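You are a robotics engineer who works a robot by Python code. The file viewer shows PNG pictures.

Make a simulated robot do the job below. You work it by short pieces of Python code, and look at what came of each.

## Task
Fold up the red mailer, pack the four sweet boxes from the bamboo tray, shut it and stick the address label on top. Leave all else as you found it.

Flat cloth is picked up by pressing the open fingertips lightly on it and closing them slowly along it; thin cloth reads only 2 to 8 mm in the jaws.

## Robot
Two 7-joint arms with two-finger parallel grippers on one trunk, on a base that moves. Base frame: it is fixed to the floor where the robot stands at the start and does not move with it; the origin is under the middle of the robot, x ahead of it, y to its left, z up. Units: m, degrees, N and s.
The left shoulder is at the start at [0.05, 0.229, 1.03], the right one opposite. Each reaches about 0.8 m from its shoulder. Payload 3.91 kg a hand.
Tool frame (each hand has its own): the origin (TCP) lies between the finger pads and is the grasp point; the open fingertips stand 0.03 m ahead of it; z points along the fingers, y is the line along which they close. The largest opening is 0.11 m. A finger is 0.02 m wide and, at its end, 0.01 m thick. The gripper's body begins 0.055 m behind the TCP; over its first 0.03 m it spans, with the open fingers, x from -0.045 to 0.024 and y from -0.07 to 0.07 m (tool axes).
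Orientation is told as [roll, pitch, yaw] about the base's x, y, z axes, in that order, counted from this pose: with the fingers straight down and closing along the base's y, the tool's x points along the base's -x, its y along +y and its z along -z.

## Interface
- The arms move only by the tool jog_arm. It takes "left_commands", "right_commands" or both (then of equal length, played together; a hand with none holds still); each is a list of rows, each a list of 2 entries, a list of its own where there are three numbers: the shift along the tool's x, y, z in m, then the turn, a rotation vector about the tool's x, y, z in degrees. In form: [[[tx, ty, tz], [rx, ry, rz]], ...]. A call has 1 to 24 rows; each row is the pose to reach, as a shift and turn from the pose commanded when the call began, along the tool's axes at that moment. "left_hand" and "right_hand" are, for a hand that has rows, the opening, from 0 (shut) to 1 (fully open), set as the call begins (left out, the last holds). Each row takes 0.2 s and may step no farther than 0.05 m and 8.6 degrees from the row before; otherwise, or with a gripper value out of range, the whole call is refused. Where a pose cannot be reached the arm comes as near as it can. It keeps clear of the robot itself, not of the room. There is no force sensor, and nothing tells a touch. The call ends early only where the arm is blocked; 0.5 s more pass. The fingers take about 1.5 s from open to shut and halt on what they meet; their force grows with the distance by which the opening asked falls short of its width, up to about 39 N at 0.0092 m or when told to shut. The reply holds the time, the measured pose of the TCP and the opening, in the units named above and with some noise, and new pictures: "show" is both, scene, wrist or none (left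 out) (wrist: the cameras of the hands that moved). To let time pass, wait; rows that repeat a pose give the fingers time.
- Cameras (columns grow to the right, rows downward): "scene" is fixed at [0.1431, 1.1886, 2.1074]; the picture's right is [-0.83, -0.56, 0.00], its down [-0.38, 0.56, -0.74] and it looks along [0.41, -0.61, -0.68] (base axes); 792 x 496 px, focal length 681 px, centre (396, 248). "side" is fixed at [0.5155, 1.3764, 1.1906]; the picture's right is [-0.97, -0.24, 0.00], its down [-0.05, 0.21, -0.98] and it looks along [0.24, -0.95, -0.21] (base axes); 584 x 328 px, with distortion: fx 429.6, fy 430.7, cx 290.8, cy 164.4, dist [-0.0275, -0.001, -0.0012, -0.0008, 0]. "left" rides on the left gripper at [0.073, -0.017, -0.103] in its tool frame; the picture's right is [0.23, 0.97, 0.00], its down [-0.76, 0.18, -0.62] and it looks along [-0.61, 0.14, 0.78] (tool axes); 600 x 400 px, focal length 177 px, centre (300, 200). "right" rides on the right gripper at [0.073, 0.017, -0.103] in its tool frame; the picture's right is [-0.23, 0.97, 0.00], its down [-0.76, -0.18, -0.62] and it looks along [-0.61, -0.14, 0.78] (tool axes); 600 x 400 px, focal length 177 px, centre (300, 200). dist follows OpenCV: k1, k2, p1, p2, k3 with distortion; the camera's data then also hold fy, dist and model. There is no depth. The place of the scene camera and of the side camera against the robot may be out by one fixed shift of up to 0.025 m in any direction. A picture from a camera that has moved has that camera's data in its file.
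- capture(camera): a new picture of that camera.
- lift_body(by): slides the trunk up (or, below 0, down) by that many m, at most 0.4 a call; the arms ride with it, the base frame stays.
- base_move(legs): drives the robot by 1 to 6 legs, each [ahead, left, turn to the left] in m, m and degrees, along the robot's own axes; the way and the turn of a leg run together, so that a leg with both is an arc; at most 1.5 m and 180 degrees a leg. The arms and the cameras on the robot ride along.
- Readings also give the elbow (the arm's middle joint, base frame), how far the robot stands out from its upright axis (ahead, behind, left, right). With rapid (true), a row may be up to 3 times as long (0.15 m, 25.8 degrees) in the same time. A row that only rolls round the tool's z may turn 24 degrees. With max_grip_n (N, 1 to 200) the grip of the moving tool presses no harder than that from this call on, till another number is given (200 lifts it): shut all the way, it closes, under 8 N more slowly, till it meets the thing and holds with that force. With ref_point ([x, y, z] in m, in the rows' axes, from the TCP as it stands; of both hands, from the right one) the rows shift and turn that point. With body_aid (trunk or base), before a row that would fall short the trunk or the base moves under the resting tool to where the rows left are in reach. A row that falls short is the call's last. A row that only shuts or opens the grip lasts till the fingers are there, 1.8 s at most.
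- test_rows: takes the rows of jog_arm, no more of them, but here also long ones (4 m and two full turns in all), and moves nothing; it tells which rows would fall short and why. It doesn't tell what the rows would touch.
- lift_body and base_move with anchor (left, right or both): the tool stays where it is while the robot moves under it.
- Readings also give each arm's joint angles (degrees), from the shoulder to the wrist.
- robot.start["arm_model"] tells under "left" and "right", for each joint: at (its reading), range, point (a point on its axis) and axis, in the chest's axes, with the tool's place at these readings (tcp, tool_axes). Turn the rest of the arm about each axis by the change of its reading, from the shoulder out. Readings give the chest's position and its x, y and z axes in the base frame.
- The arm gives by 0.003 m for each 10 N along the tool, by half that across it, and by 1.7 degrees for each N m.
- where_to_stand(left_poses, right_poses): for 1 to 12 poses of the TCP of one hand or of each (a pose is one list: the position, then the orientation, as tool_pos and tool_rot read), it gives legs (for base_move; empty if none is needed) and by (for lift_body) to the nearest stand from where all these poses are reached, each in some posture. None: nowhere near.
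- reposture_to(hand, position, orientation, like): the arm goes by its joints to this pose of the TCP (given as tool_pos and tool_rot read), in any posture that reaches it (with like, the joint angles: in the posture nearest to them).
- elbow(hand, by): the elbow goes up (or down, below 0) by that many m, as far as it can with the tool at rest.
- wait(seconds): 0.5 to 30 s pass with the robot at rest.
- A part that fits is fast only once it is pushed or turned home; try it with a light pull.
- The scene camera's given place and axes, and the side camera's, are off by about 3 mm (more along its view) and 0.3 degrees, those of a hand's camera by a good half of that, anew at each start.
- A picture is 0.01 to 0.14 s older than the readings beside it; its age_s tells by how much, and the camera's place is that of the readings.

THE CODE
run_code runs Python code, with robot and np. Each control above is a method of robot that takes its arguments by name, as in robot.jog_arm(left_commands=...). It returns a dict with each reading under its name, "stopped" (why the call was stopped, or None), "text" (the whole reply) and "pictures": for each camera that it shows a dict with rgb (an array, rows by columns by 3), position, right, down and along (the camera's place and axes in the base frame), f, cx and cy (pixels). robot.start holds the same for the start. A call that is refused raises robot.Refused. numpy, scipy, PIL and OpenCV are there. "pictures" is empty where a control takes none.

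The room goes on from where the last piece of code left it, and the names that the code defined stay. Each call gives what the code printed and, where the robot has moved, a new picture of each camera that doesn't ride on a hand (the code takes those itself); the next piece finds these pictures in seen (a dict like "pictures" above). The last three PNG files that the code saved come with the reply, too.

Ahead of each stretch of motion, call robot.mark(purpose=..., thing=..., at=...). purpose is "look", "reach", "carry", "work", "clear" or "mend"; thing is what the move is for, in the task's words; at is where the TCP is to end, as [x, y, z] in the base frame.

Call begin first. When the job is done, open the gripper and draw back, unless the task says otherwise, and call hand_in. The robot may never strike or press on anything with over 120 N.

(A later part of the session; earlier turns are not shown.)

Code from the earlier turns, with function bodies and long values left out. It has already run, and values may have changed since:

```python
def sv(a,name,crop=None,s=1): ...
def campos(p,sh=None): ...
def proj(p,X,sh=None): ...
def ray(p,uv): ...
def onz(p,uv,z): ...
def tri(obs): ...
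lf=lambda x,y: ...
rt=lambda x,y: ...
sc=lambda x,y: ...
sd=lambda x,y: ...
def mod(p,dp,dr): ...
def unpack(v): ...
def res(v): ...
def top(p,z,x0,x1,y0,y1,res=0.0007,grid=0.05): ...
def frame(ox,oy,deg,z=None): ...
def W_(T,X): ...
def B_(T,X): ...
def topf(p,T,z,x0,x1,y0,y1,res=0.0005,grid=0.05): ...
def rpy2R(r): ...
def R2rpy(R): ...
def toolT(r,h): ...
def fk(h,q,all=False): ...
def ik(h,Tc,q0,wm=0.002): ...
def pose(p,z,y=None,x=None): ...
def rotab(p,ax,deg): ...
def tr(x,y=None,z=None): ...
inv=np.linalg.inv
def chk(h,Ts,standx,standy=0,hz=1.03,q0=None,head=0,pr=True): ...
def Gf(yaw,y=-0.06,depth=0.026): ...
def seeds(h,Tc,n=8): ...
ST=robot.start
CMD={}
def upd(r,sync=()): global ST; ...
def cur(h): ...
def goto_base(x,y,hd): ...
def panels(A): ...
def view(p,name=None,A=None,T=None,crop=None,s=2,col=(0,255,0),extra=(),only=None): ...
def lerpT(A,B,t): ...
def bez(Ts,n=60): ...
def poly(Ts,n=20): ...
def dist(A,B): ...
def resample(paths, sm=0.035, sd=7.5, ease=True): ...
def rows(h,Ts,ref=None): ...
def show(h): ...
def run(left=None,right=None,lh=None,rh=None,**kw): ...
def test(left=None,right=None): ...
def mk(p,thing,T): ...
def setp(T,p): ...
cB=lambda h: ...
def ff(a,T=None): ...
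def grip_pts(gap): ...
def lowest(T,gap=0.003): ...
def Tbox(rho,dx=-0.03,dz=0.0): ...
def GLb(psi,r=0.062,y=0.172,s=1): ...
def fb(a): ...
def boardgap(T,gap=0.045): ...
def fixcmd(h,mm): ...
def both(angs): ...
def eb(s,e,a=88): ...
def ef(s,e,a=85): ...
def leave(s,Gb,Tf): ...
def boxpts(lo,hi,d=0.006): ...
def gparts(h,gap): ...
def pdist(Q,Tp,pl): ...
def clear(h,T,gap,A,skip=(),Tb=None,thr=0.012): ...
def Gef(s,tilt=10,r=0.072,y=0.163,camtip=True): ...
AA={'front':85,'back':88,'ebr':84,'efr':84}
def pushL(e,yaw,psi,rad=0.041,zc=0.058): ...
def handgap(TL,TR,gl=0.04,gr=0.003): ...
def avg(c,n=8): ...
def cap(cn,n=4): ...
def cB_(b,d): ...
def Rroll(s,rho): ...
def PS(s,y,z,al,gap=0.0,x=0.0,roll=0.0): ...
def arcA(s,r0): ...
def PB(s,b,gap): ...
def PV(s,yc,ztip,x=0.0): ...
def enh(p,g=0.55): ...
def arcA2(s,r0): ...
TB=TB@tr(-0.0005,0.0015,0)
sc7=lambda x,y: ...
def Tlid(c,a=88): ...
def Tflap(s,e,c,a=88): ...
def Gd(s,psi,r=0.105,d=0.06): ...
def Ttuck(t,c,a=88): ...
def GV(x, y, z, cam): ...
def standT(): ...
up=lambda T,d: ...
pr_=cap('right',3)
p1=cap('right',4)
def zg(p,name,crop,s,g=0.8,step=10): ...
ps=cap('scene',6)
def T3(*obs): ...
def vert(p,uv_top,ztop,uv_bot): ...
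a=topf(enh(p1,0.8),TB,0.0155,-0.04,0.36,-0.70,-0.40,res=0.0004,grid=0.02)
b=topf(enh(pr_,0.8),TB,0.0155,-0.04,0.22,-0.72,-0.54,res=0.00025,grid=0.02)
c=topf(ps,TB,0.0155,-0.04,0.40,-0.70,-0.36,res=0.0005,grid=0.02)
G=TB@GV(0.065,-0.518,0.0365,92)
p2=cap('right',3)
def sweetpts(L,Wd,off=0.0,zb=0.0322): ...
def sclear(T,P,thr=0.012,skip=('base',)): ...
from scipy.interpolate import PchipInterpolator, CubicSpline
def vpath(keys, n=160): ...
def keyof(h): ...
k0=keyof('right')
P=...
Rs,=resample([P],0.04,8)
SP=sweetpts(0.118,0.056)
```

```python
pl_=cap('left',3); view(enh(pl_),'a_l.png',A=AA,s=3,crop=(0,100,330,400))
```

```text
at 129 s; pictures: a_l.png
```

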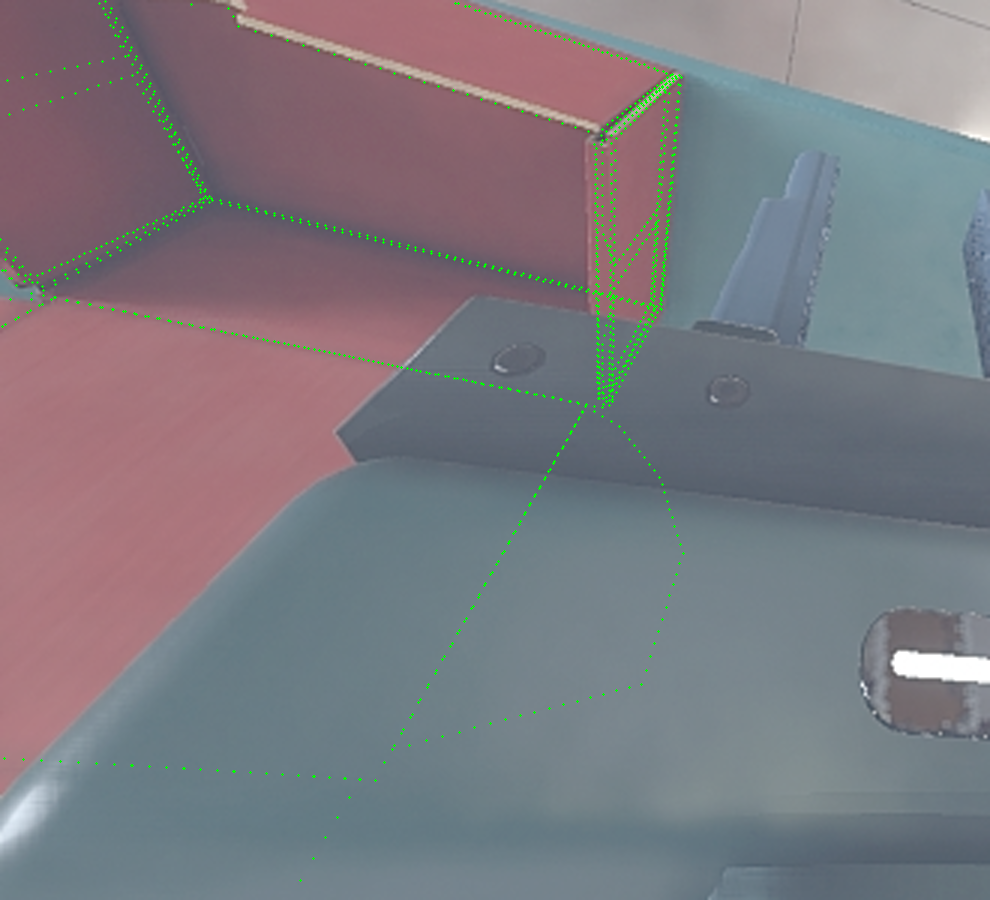

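```python
def soften(Rs,T0=None):
    # split the last row in two for a gentler landing
    return Rs[:-1]+[lerpT(Rs[-2],Rs[-1],0.7),Rs[-1]]
P=vpath([k0,[k0[0]-0.002,k0[1]+0.004,0.062,94],[0.035,-0.40,0.125,115],[0.0,-0.20,0.150,152],[0.0,-0.03,0.145,176],[0.004,0.032,0.10,180],[0.005,0.038,0.06,180],[0.005,0.038,0.0358,180]])
Rs,=resample([P],0.04,8); Rs=soften(Rs)
mk('carry','purple sweet box',Rs[-1])
r=run(right=Rs)
p2=cap('right',3); view(enh(p2),'a_r.png',A=AA,s=2)
```

```text
right B [0.0057 0.0374 0.0361] z [-0.  0. -1.] x [-1.    0.01  0.  ] gap 0.0552 dev(B)mm [ 0.7 -0.6  0.3] [-0.1  0.1  0.3] q [82.2, -14.0, -100.4, 68.1, -93.9, 79.2, -90.5] elb [-0.02 -0.26  0.28]
at 133 s; pictures: scene, side, a_r.png
```

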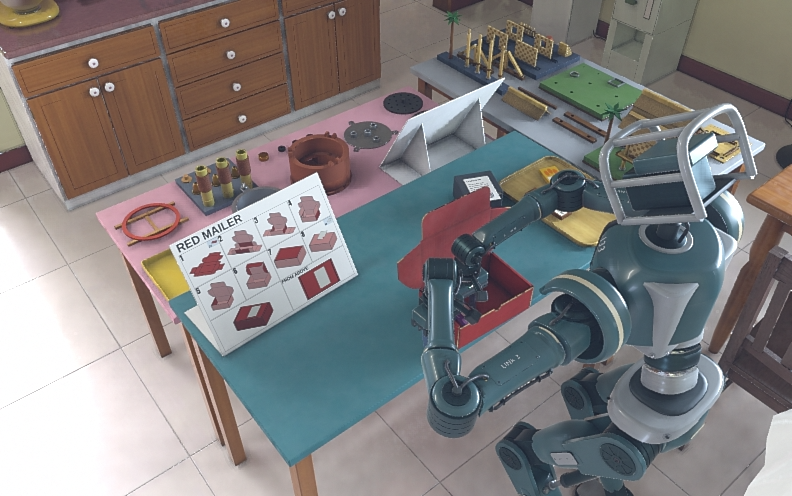

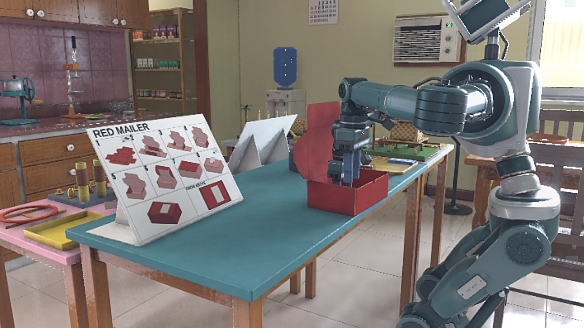

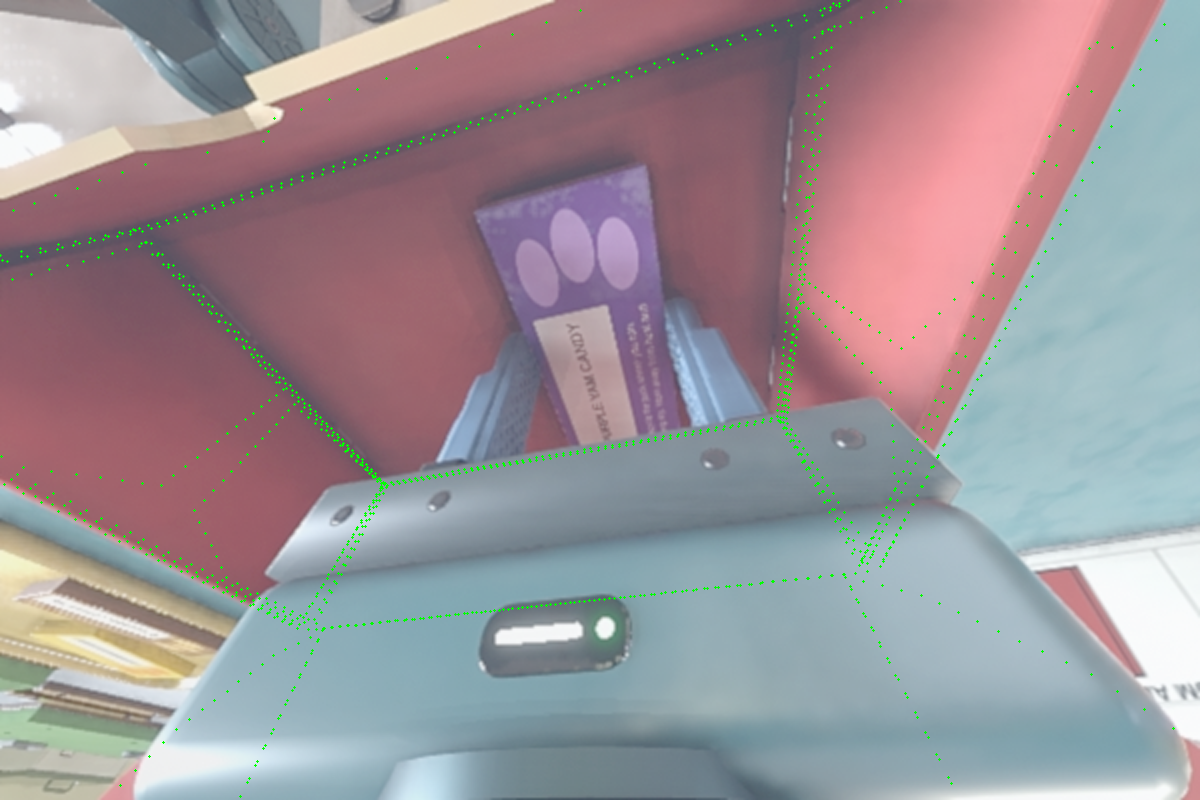

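```python
k0=keyof('right'); k0[3]=k0[3]%360
def toblue(cam):
    return vpath([k0,[0.005,0.038,0.06,180],[0.004,0.032,0.10,180],[0.0,-0.03,0.142,180],[0.0,-0.20,0.146,180+(cam-180)*0.3],[0.04,-0.45,0.12,180+(cam-180)*0.85],[0.064,-0.583,0.07,cam]])
Rs,=resample([toblue(182)],0.045,8); print(len(Rs))
for T in Rs[:8]: print(np.round((inv(TB)@T)[:3,3],3),clear('right',T,0.075,AA))
test(right=Rs+[TB@GV(0.066,-0.586,0.043,182),TB@GV(0.066,-0.55,0.043,182),TB@GV(0.066,-0.595,0.05,182),TB@GV(0.066,-0.595,0.036,182)])
st=inv(TB)@standT()
chk('right',[inv(TB)@T for T in Rs[::3]+[Rs[-1]]],st[0,3],st[1,3],1.11,np.array(ST['right_joint angles']),6)
```

```text
17
[0.005 0.038 0.058] []
[0.004 0.031 0.102] []
[ 0.001 -0.     0.132] []
[ 0.    -0.043  0.143] []
[ 0.    -0.088  0.144] []
[ 0.    -0.132  0.145] []
[ 0.    -0.177  0.146] []
[ 0.001 -0.221  0.146] []
every row is in reach
[ 84 -14 -99  69 -93  81 -90] err 0.0000 elbowB [-0.02 -0.26  0.29]
[ 98   2 -97  92 -82  83 -85] err 0.0000 elbowB [ 0.01 -0.34  0.37]
[ 102   26 -101  115  -83   80  -88] err 0.0000 elbowB [-0.01 -0.47  0.38]
[ 101   53 -102  125  -86   83 -104] err 0.0000 elbowB [-0.07 -0.6   0.36]
[  95   74  -98  120  -91   86 -130] err 0.0000 elbowB [-0.16 -0.66  0.33]
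[  83   83  -93  105  -93   80 -155] err 0.0000 elbowB [-0.21 -0.68  0.32]
[  77   84  -88  101  -94   79 -158] err 0.0000 elbowB [-0.21 -0.68  0.32]
at 133 s; pictures: scene, side
```

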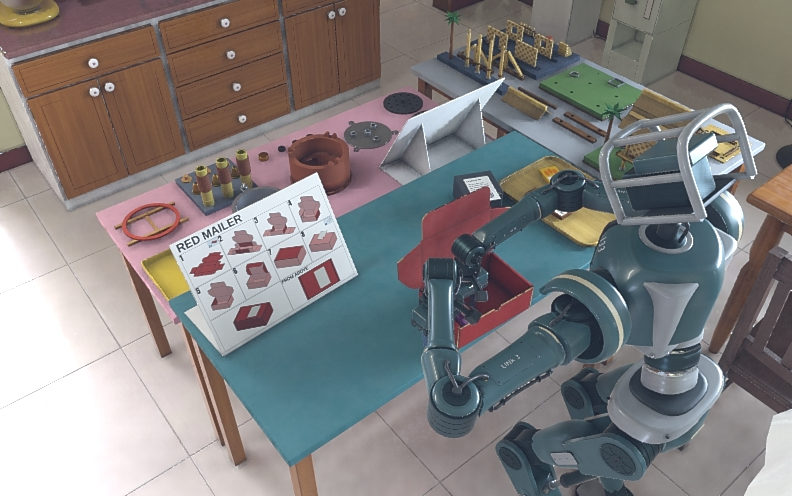

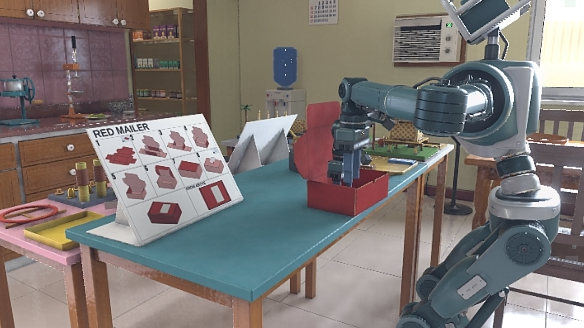

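```python
mk('clear','purple sweet box',CMD['right'])
run(right=[CMD['right']],rh=0.68)
mk('reach','blue sweet box',Rs[-1])
r=run(right=Rs)
p3=cap('right',4); sv(enh(p3,0.8),'a_r.png',s=2)
sv(topf(enh(p3,0.8),TB,0.0155,-0.04,0.18,-0.70,-0.50,res=0.00025,grid=0.02),'a_top.png')
```

```text
right B [0.0071 0.0364 0.0353] z [-0.  0. -1.] x [-1.    0.01  0.  ] gap 0.0744 dev(B)mm [ 2.1 -1.6 -0.5] [-0.1  0.1  0.3] q [82.1, -14.0, -100.5, 68.0, -93.9, 79.1, -90.5] elb [-0.02 -0.26  0.28]
right B [ 0.063  -0.5849  0.0714] z [ 0. -0. -1.] x [-1.   -0.03 -0.  ] gap 0.0744 dev(B)mm [-1.  -1.9  1.4] [ 0.2 -0.1  0.1] q [82.3, 84.3, -93.4, 100.8, -93.1, 79.3, -159.0] elb [-0.21 -0.68  0.32]
at 138 s; pictures: scene, side, a_r.png, a_top.png
```

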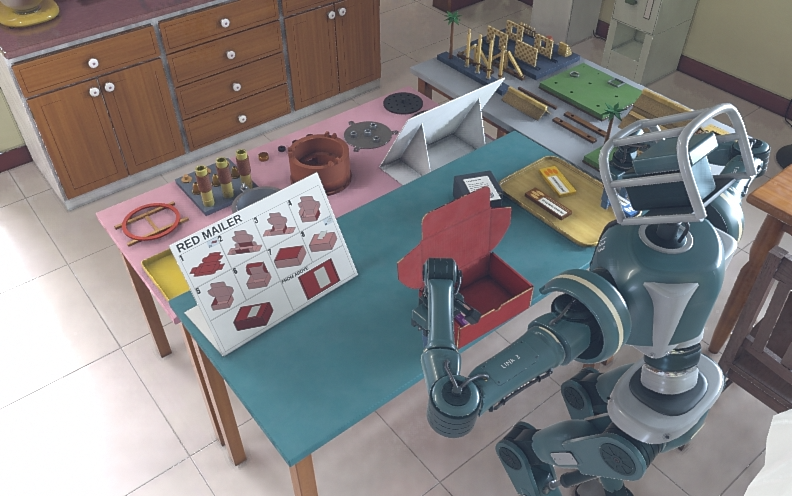

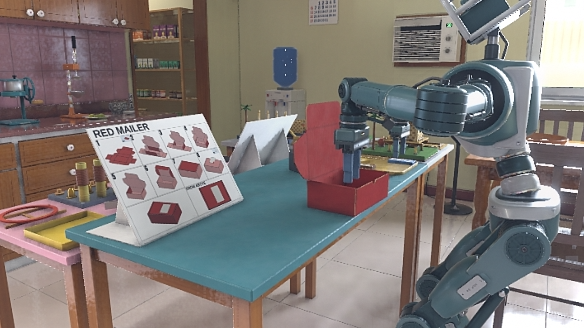

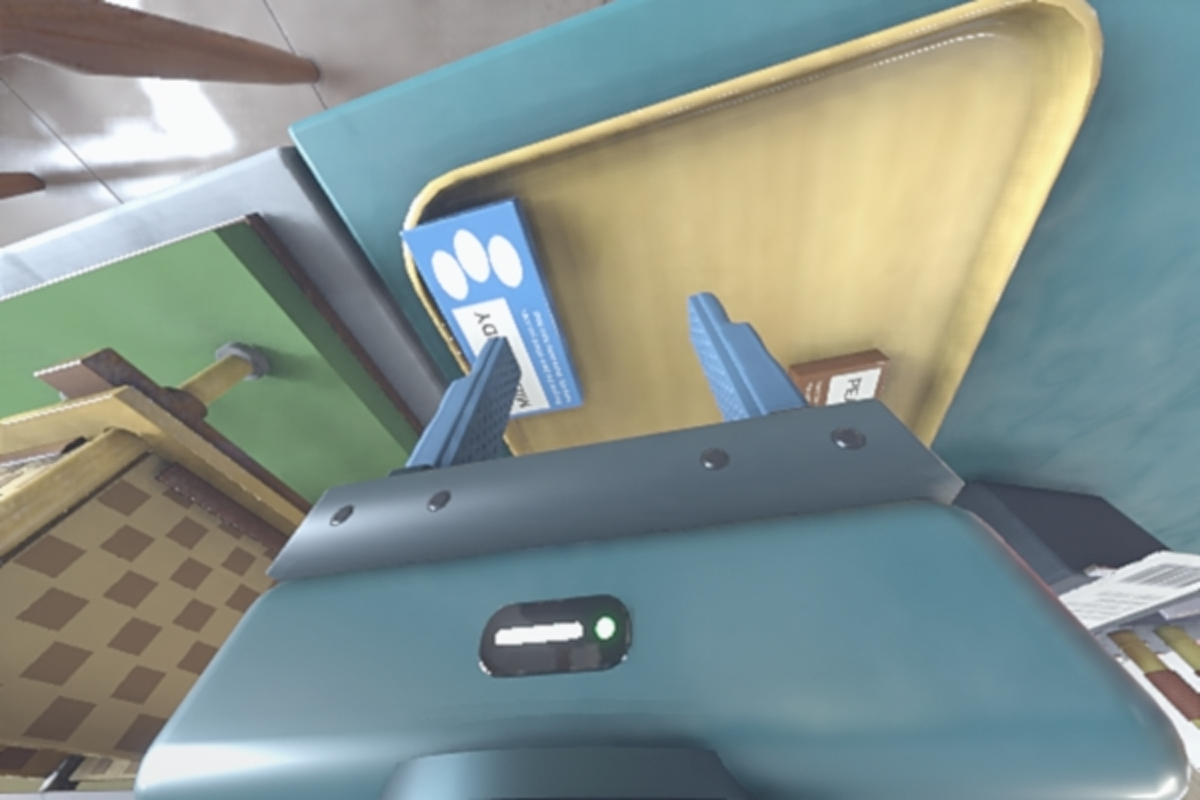

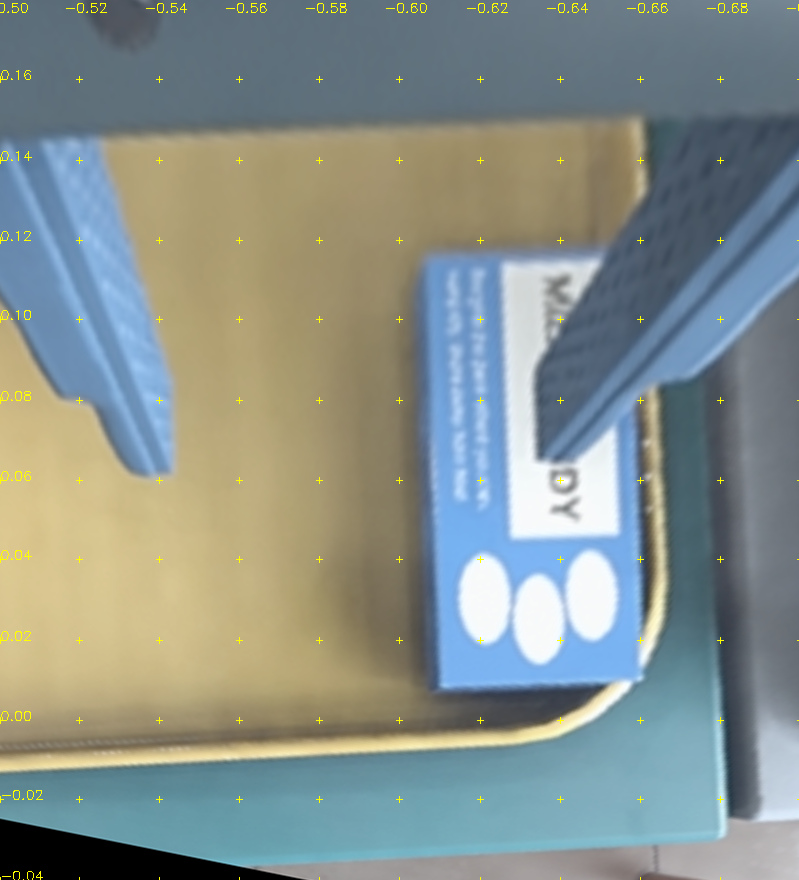

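```python
A1=TB@GV(0.064,-0.588,0.0425,182); A2=TB@GV(0.067,-0.552,0.0425,182)
Rs=[lerpT(CMD['right'],up(A1,0.005),0.6),up(A1,0.005),A1,A1]+[lerpT(A1,A2,t) for t in (0.15,0.4,0.65,0.88,1)]
mk('work','blue sweet box',A2)
r=run(right=Rs)
p4=cap('right',4); sv(enh(p4,0.8),'a_r.png',s=2)
sv(topf(enh(p4,0.8),TB,0.0155,-0.04,0.18,-0.70,-0.50,res=0.00025,grid=0.02),'a_top.png')
```

```text
right B [ 0.0678 -0.5521  0.045 ] z [ 0.   -0.01 -1.  ] x [-1.   -0.03 -0.  ] gap 0.0744 dev(B)mm [ 0.8 -0.1  2.5] [ 0.3 -0.1  0.1] q [80.4, 79.8, -96.8, 102.2, -95.5, 74.6, -152.5] elb [-0.19 -0.67  0.32]
at 140 s; pictures: scene, side, a_r.png, a_top.png
```

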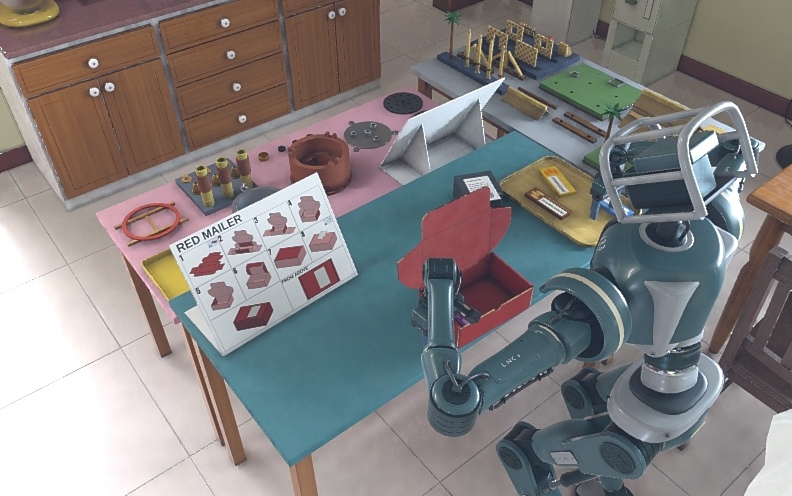

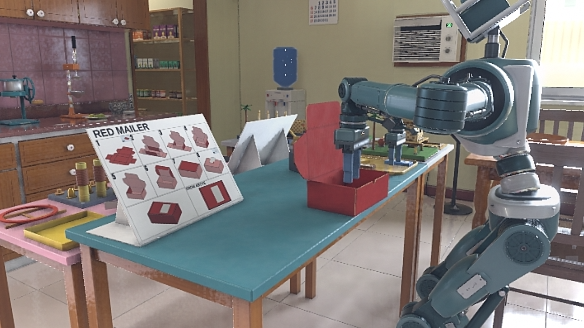

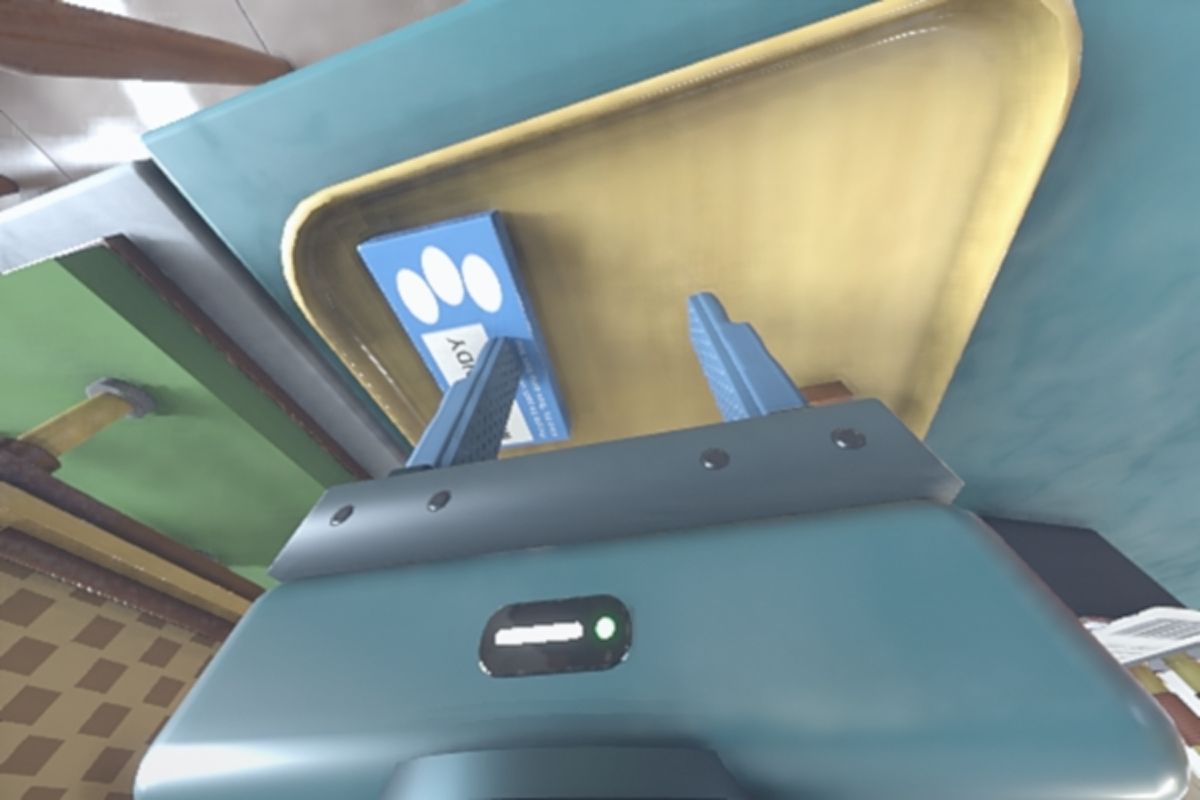

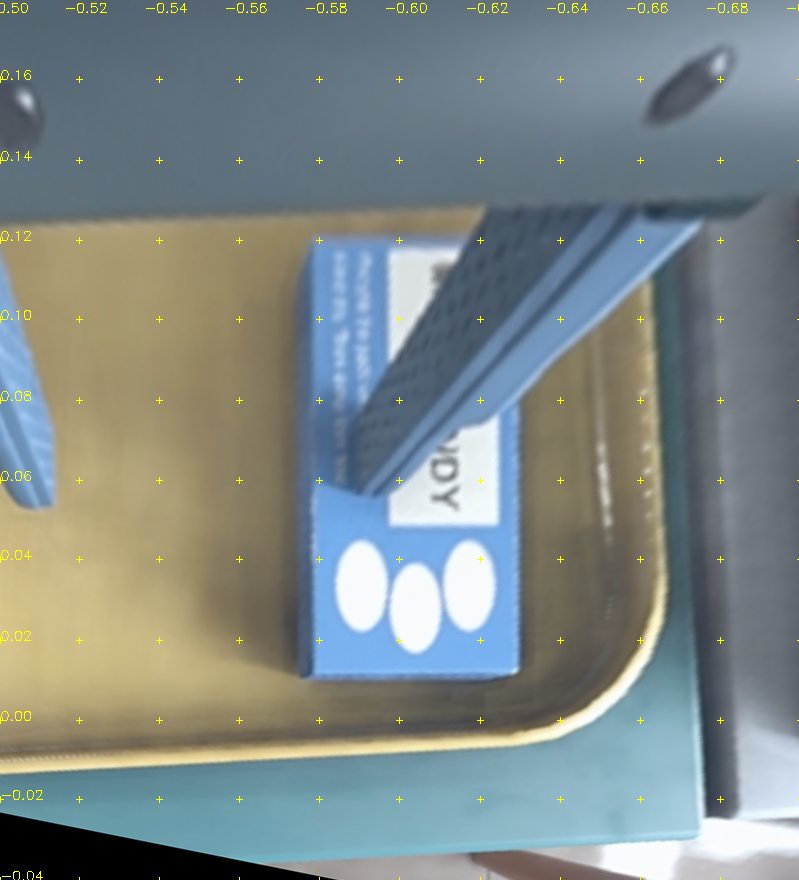

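```python
Rs=[TB@GV(0.067,-0.552,0.051,182),TB@GV(0.066,-0.572,0.055,181),TB@GV(0.066,-0.595,0.054,180),TB@GV(0.066,-0.6025,0.050,180),TB@GV(0.066,-0.6025,0.041,180),TB@GV(0.066,-0.6025,0.0358,180)]
mk('reach','blue sweet box',Rs[-1])
r=run(right=Rs)
p5=cap('right',2); sv(enh(p5,0.8),'a_r.png',s=2)
```

```text
right B [ 0.0659 -0.6016  0.0365] z [ 0.   -0.01 -1.  ] x [-1. -0.  0.] gap 0.0744 dev(B)mm [-0.1  0.9  0.7] [ 0.3 -0.  -0. ] q [78.4, 82.8, -96.1, 96.0, -93.7, 72.7, -160.0] elb [-0.21 -0.68  0.32]
at 142 s; pictures: scene, side, a_r.png
```

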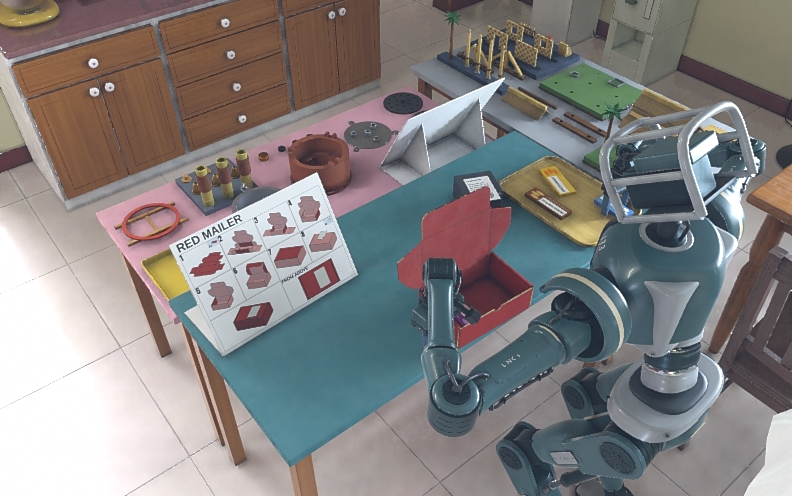

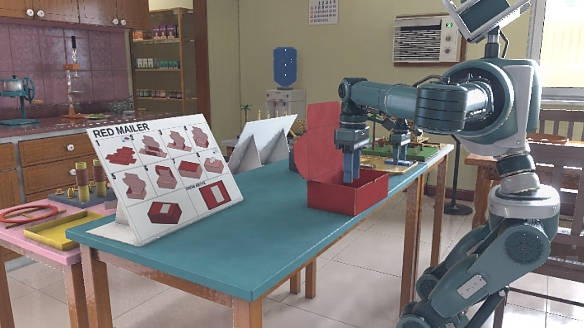

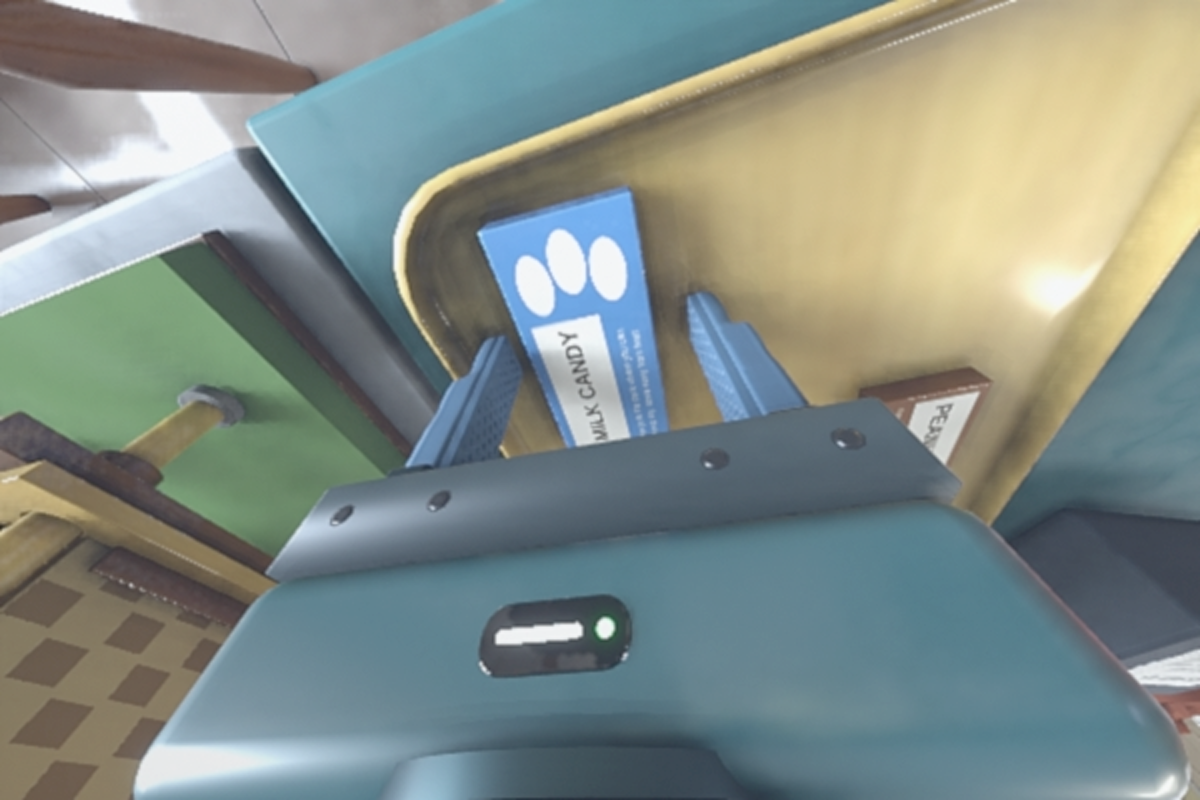

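```python
r=run(right=[CMD['right']],rh=0,max_grip_n=15)
assert 0.044<ST['right_finger_gap']<0.056
zc=(inv(TB)@cur('right'))[2,3]; k0=keyof('right'); k0[3]%=360
P=vpath([k0,[0.065,-0.598,0.062,180],[0.04,-0.47,0.12,180],[0.003,-0.25,0.150,180],[0.002,-0.115,0.146,180],[0.005,-0.046,0.10,180],[0.006,-0.040,0.06,180],[0.006,-0.040,zc-0.0017,180]])
Rs,=resample([P],0.045,8); Rs=soften(Rs)
SP=sweetpts(0.11,0.05)
for T in Rs[-9:]: print(np.round((inv(TB)@T)[:3,3],3),clear('right',T,0.05,AA,thr=0.02),sclear(T,SP,0.02))
bad=[c for T in Rs for c in clear('right',T,0.05,AA,thr=0.006,skip=('base',))+sclear(T,SP,0.008) if 'table' not in c]
assert not bad,bad
mk('carry','blue sweet box',Rs[-1])
r=run(right=Rs)
p2=cap('right',3); view(enh(p2),'a_r.png',A=AA,s=2)
```

```text
right B [ 0.0659 -0.6014  0.0366] z [ 0.   -0.01 -1.  ] x [-1. -0.  0.] gap 0.0514 dev(B)mm [-0.1  1.1  0.8] [ 0.3 -0.  -0. ] q [78.4, 82.8, -96.1, 96.0, -93.7, 72.7, -159.9] elb [-0.21 -0.68  0.32]
[ 0.003 -0.242  0.15 ] [] []
[ 0.002 -0.199  0.149] [] []
[ 0.002 -0.156  0.148] [] []
[ 0.002 -0.113  0.146] [] []
[ 0.003 -0.074  0.13 ] [] []
[ 0.005 -0.046  0.099] [] ['S-back 17', 'S-lid 18']
[ 0.006 -0.04   0.056] [] ['S-back 14']
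[ 0.006 -0.04   0.041] ['f+-base 10', 'f+-table 13', 'f--base 10', 'f--table 13'] ['S-back 13']
[ 0.006 -0.04   0.035] ['f+-base 3', 'f+-table 6', 'f--base 3', 'f--table 6', 'body-sr 19', 'body-ir 19'] ['S-back 13']
right B [ 0.0027 -0.0391  0.0346] z [ 0.   -0.01 -1.  ] x [-1. -0.  0.] gap 0.0514 dev(B)mm [-3.3  0.9 -0.3] [ 0.3 -0.  -0. ] q [80.3, 0.8, -98.2, 86.9, -99.4, 81.6, -86.4] elb [ 0.   -0.33  0.27]
at 148 s; pictures: scene, side, a_r.png
```

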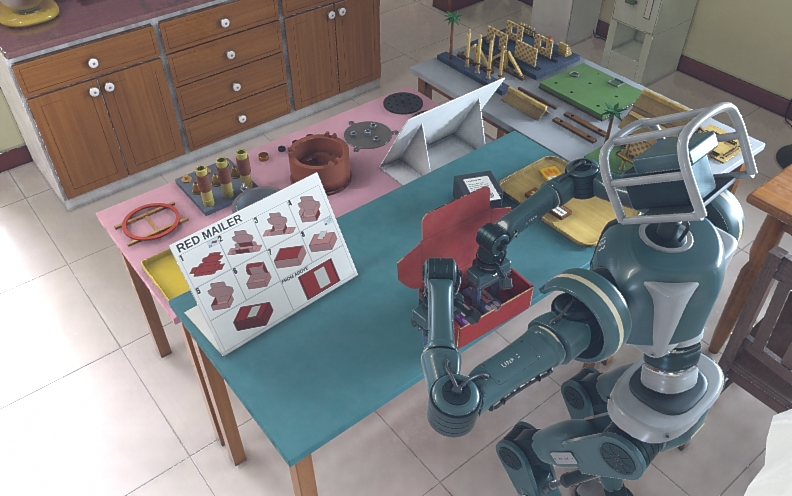

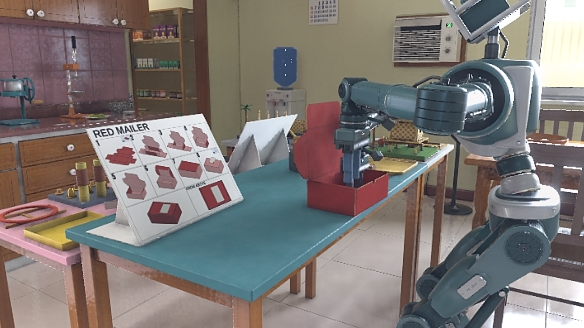

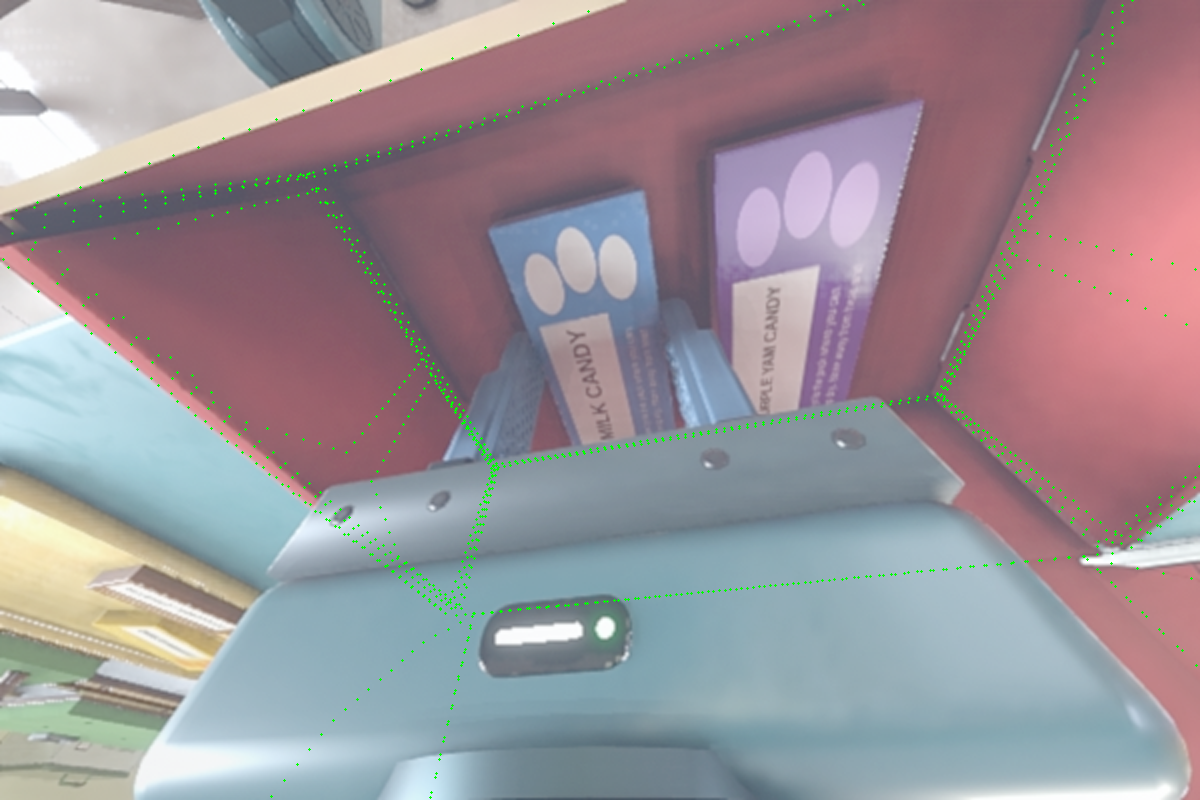

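```python
k0=keyof('right'); k0[3]%=360
P=vpath([k0,[0.006,-0.040,0.06,180],[0.005,-0.046,0.10,180],[0.002,-0.115,0.143,180],[0.012,-0.27,0.148,176],[0.13,-0.45,0.135,168],[0.238,-0.545,0.09,162.5],[0.252,-0.5555,0.058,162.2],[0.252,-0.5555,0.0358,162.2]])
Rs,=resample([P],0.045,8); Rs=soften(Rs)
for T in Rs: print(np.round((inv(TB)@T)[:3,3],3),clear('right',T,0.082,AA,thr=0.025))
test(right=Rs)
chk('right',[inv(TB)@T for T in Rs[::3]+[Rs[-1]]],st[0,3],st[1,3],1.11,np.array(ST['right_joint angles']),6)
```

```text
[ 0.006 -0.04   0.057] ['f--efr 20', 'f--ebr 20', 'f--or 24', 'f--sr 18', 'f--ir 19']
[ 0.005 -0.046  0.099] ['f--efr 20', 'f--ebr 19', 'f--or 23', 'f--sr 18', 'f--ir 18']
[ 0.003 -0.076  0.129] ['f--or 19', 'f--sr 20', 'f--ir 19']
[ 0.002 -0.117  0.143] []
[ 0.003 -0.16   0.146] []
[ 0.006 -0.203  0.147] []
[ 0.009 -0.246  0.148] []
[ 0.016 -0.289  0.148] []
[ 0.033 -0.329  0.147] []
[ 0.057 -0.365  0.144] []
[ 0.084 -0.398  0.141] []
[ 0.113 -0.431  0.138] []
[ 0.142 -0.462  0.133] []
[ 0.173 -0.492  0.125] []
[ 0.204 -0.518  0.113] []
[ 0.235 -0.542  0.093] []
[ 0.252 -0.555  0.057] []
[ 0.252 -0.555  0.042] ['f+-table 14', 'f--table 14']
[ 0.252 -0.555  0.036] ['f+-table 7', 'f--table 7']
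every row is in reach
[  85    1 -100   88  -94   80  -86] err 0.0000 elbowB [ 0.01 -0.34  0.3 ]
[ 99  15 -99 105 -83  82 -85] err 0.0000 elbowB [ 0.01 -0.41  0.37]
[ 102   40 -101  121  -84   82  -91] err 0.0000 elbowB [-0.03 -0.54  0.38]
[ 100   59 -101  116  -86   86 -110] err 0.0000 elbowB [-0.1  -0.62  0.36]
[  96   62  -99   94  -87   86 -130] err 0.0000 elbowB [-0.11 -0.63  0.34]
[  88   50  -96   56  -87   83 -151] err 0.0000 elbowB [-0.06 -0.58  0.32]
[  80   43  -93   41  -88   78 -158] err 0.0000 elbowB [-0.04 -0.56  0.29]
[  80   43  -91   41  -89   79 -158] err 0.0000 elbowB [-0.04 -0.56  0.28]
at 148 s; pictures: scene, side
```

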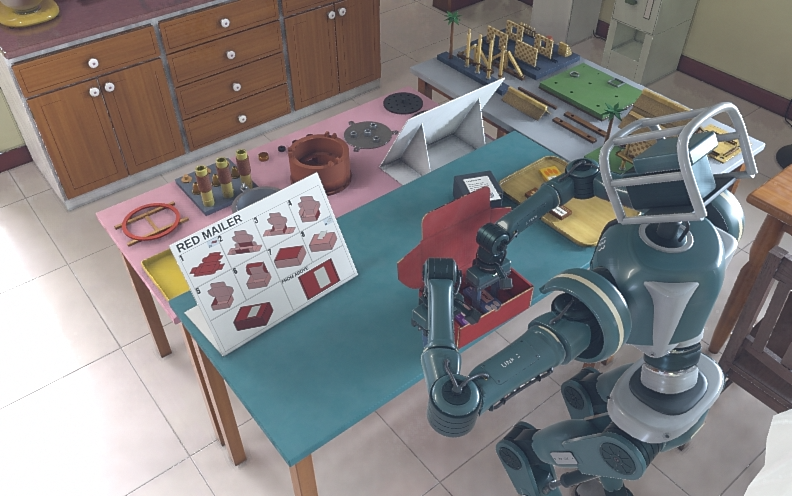

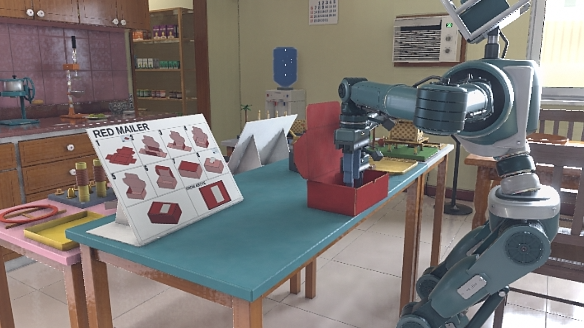

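```python
mk('clear','blue sweet box',CMD['right'])
run(right=[CMD['right']],rh=0.6)
mk('reach','yellow sweet box',Rs[-1])
r=run(right=Rs,rh=0.70)
p5=cap('right',3); sv(enh(p5,0.8),'a_r.png',s=2)
sv(topf(enh(p5,0.8),TB,0.0155,0.08,0.36,-0.66,-0.40,res=0.0003,grid=0.02),'a_top.png')
```

```text
right B [ 0.005  -0.0398  0.0361] z [ 0.   -0.01 -1.  ] x [-1. -0.  0.] gap 0.0665 dev(B)mm [-1.   0.2  1.2] [ 0.3 -0.  -0. ] q [80.3, 0.9, -98.2, 86.8, -99.3, 81.5, -86.5] elb [ 0.   -0.33  0.27]
right B [ 0.2503 -0.557   0.0364] z [ 0.  0. -1.] x [-0.95  0.3  -0.  ] gap 0.0772 dev(B)mm [-1.7 -1.5  0.6] [-0.1 -0.1 -0.2] q [78.9, 43.7, -90.4, 41.5, -89.3, 78.6, -158.5] elb [-0.04 -0.56  0.28]
at 153 s; pictures: scene, side, a_r.png, a_top.png
```

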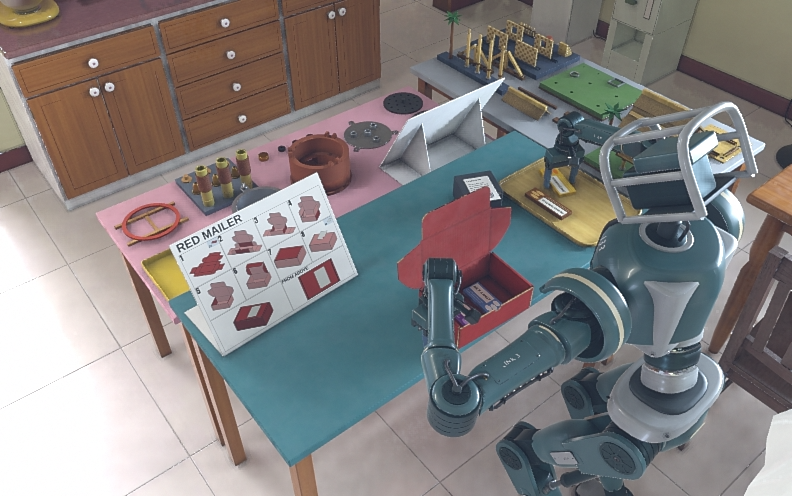

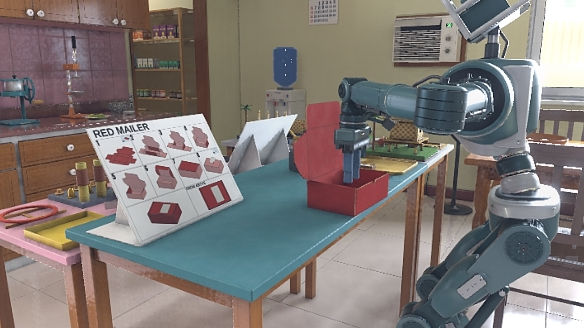

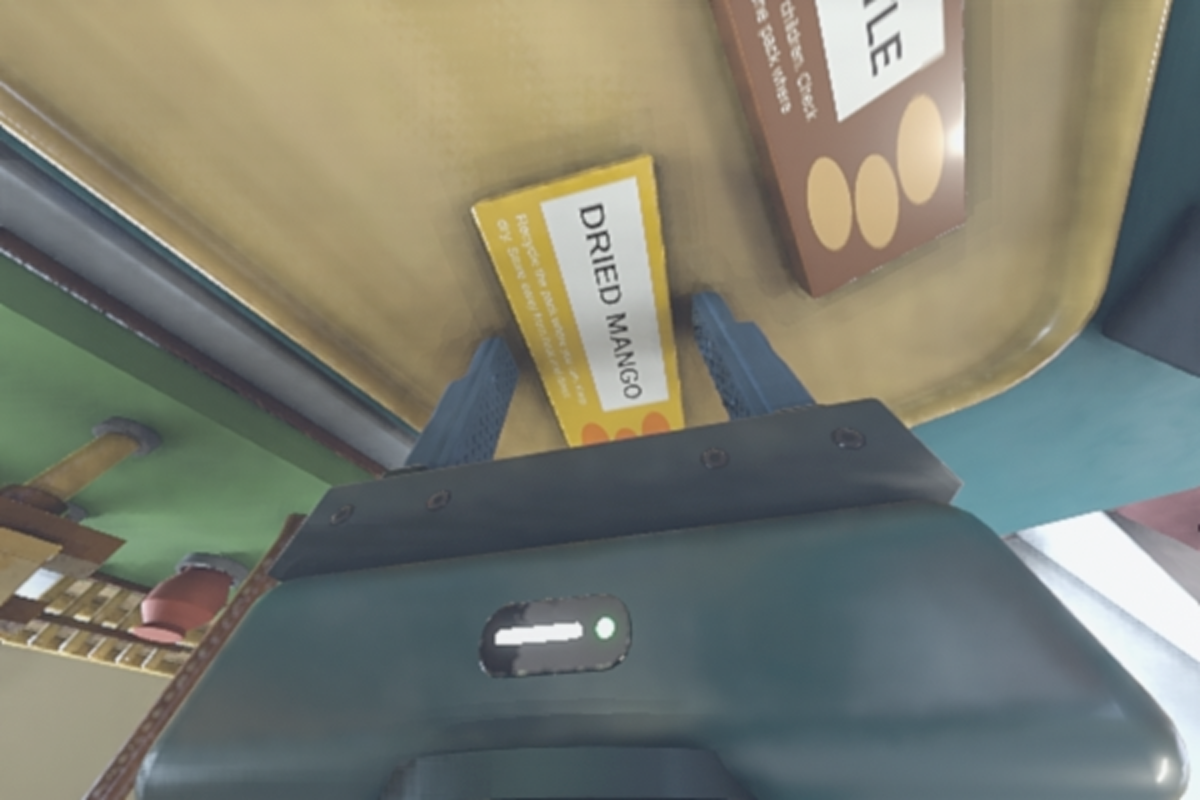

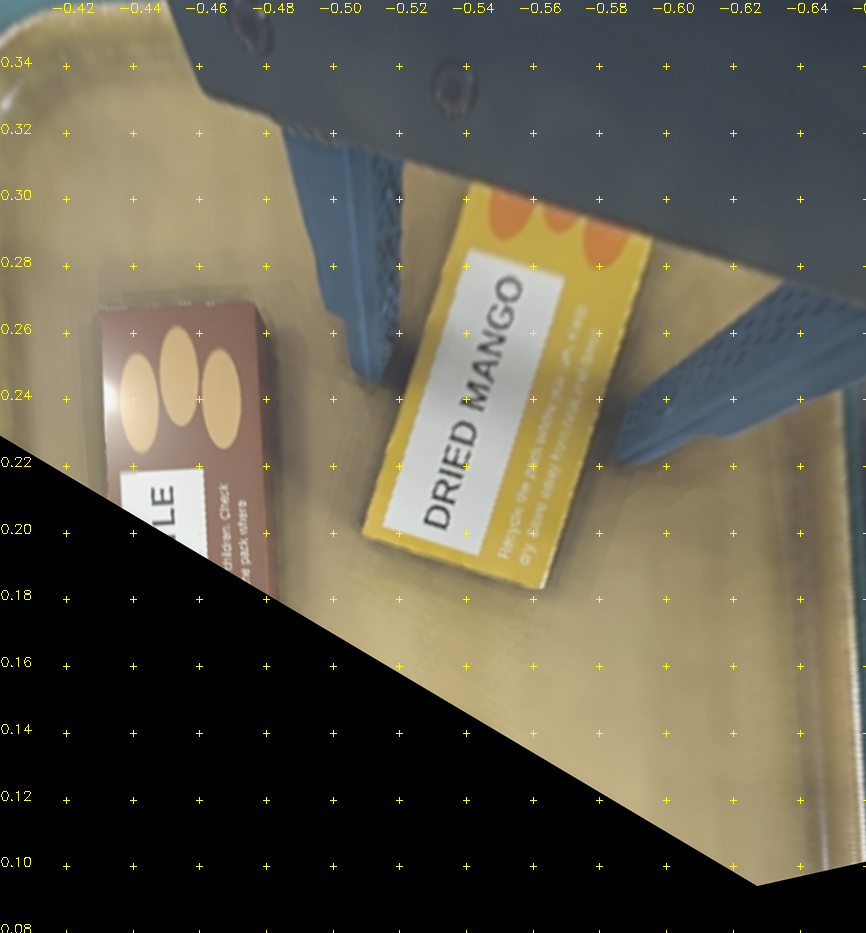

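```python
r=run(right=[CMD['right']],rh=0,max_grip_n=15)
assert 0.05<ST['right_finger_gap']<0.062
zc=(inv(TB)@cur('right'))[2,3]; k0=keyof('right'); k0[3]%=360
P=vpath([k0,[0.25,-0.553,0.06,162],[0.15,-0.48,0.125,145],[0.02,-0.32,0.150,118],[-0.004,-0.19,0.153,100],[0.0,-0.05,0.146,91],[0.005,-0.002,0.105,90],[0.006,0.004,0.07,90],[0.006,0.004,zc-0.0017+0.012,90]])
Rs,=resample([P],0.045,8); Rs=soften(Rs)
SP=sweetpts(0.138,0.057,-0.006)
for T in Rs[-13:]: print(np.round((inv(TB)@T)[:3,3],3),clear('right',T,0.057,AA,thr=0.02),sclear(T,SP,0.02))
bad=[c for T in Rs for c in clear('right',T,0.075,AA,thr=0.008,skip=('base',))+sclear(T,SP,0.012) if 'table' not in c]
assert not bad,bad
mk('carry','yellow sweet box',Rs[-1])
r=run(right=Rs)
p2=cap('right',3); view(enh(p2),'a_r.png',A=AA,s=2)
```

```text
right B [ 0.2504 -0.5569  0.0364] z [ 0.  0. -1.] x [-0.95  0.3  -0.  ] gap 0.0577 dev(B)mm [-1.6 -1.4  0.6] [-0.1 -0.1 -0.2] q [78.9, 43.8, -90.4, 41.6, -89.3, 78.6, -158.5] elb [-0.04 -0.56  0.28]
[ 0.045 -0.369  0.146] [] []
[ 0.024 -0.332  0.149] [] []
[ 0.011 -0.29   0.151] [] []
[ 0.002 -0.248  0.152] [] []
[-0.004 -0.206  0.153] [] []
[-0.004 -0.162  0.153] [] []
[-0.003 -0.119  0.151] [] []
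[-0.001 -0.076  0.149] [] []
[ 0.001 -0.034  0.14 ] [] []
[ 0.005 -0.004  0.11 ] ['body-lid 19'] []
[0.006 0.004 0.068] ['body-lid 15'] []
[0.006 0.004 0.053] ['body-lid 14'] []
[0.006 0.004 0.047] ['f+-base 15', 'f+-table 18', 'f--base 15', 'f--table 18', 'body-lid 14'] []
right B [0.0021 0.0045 0.0484] z [ 0. -0. -1.] x [0. 1. 0.] gap 0.0577 dev(B)mm [-3.9  0.5  1.7] [-0.2 -0.   0.1] q [82.1, -7.2, -98.4, 78.3, -96.4, 81.2, 2.8] elb [-0.   -0.29  0.28]
at 158 s; pictures: scene, side, a_r.png
```

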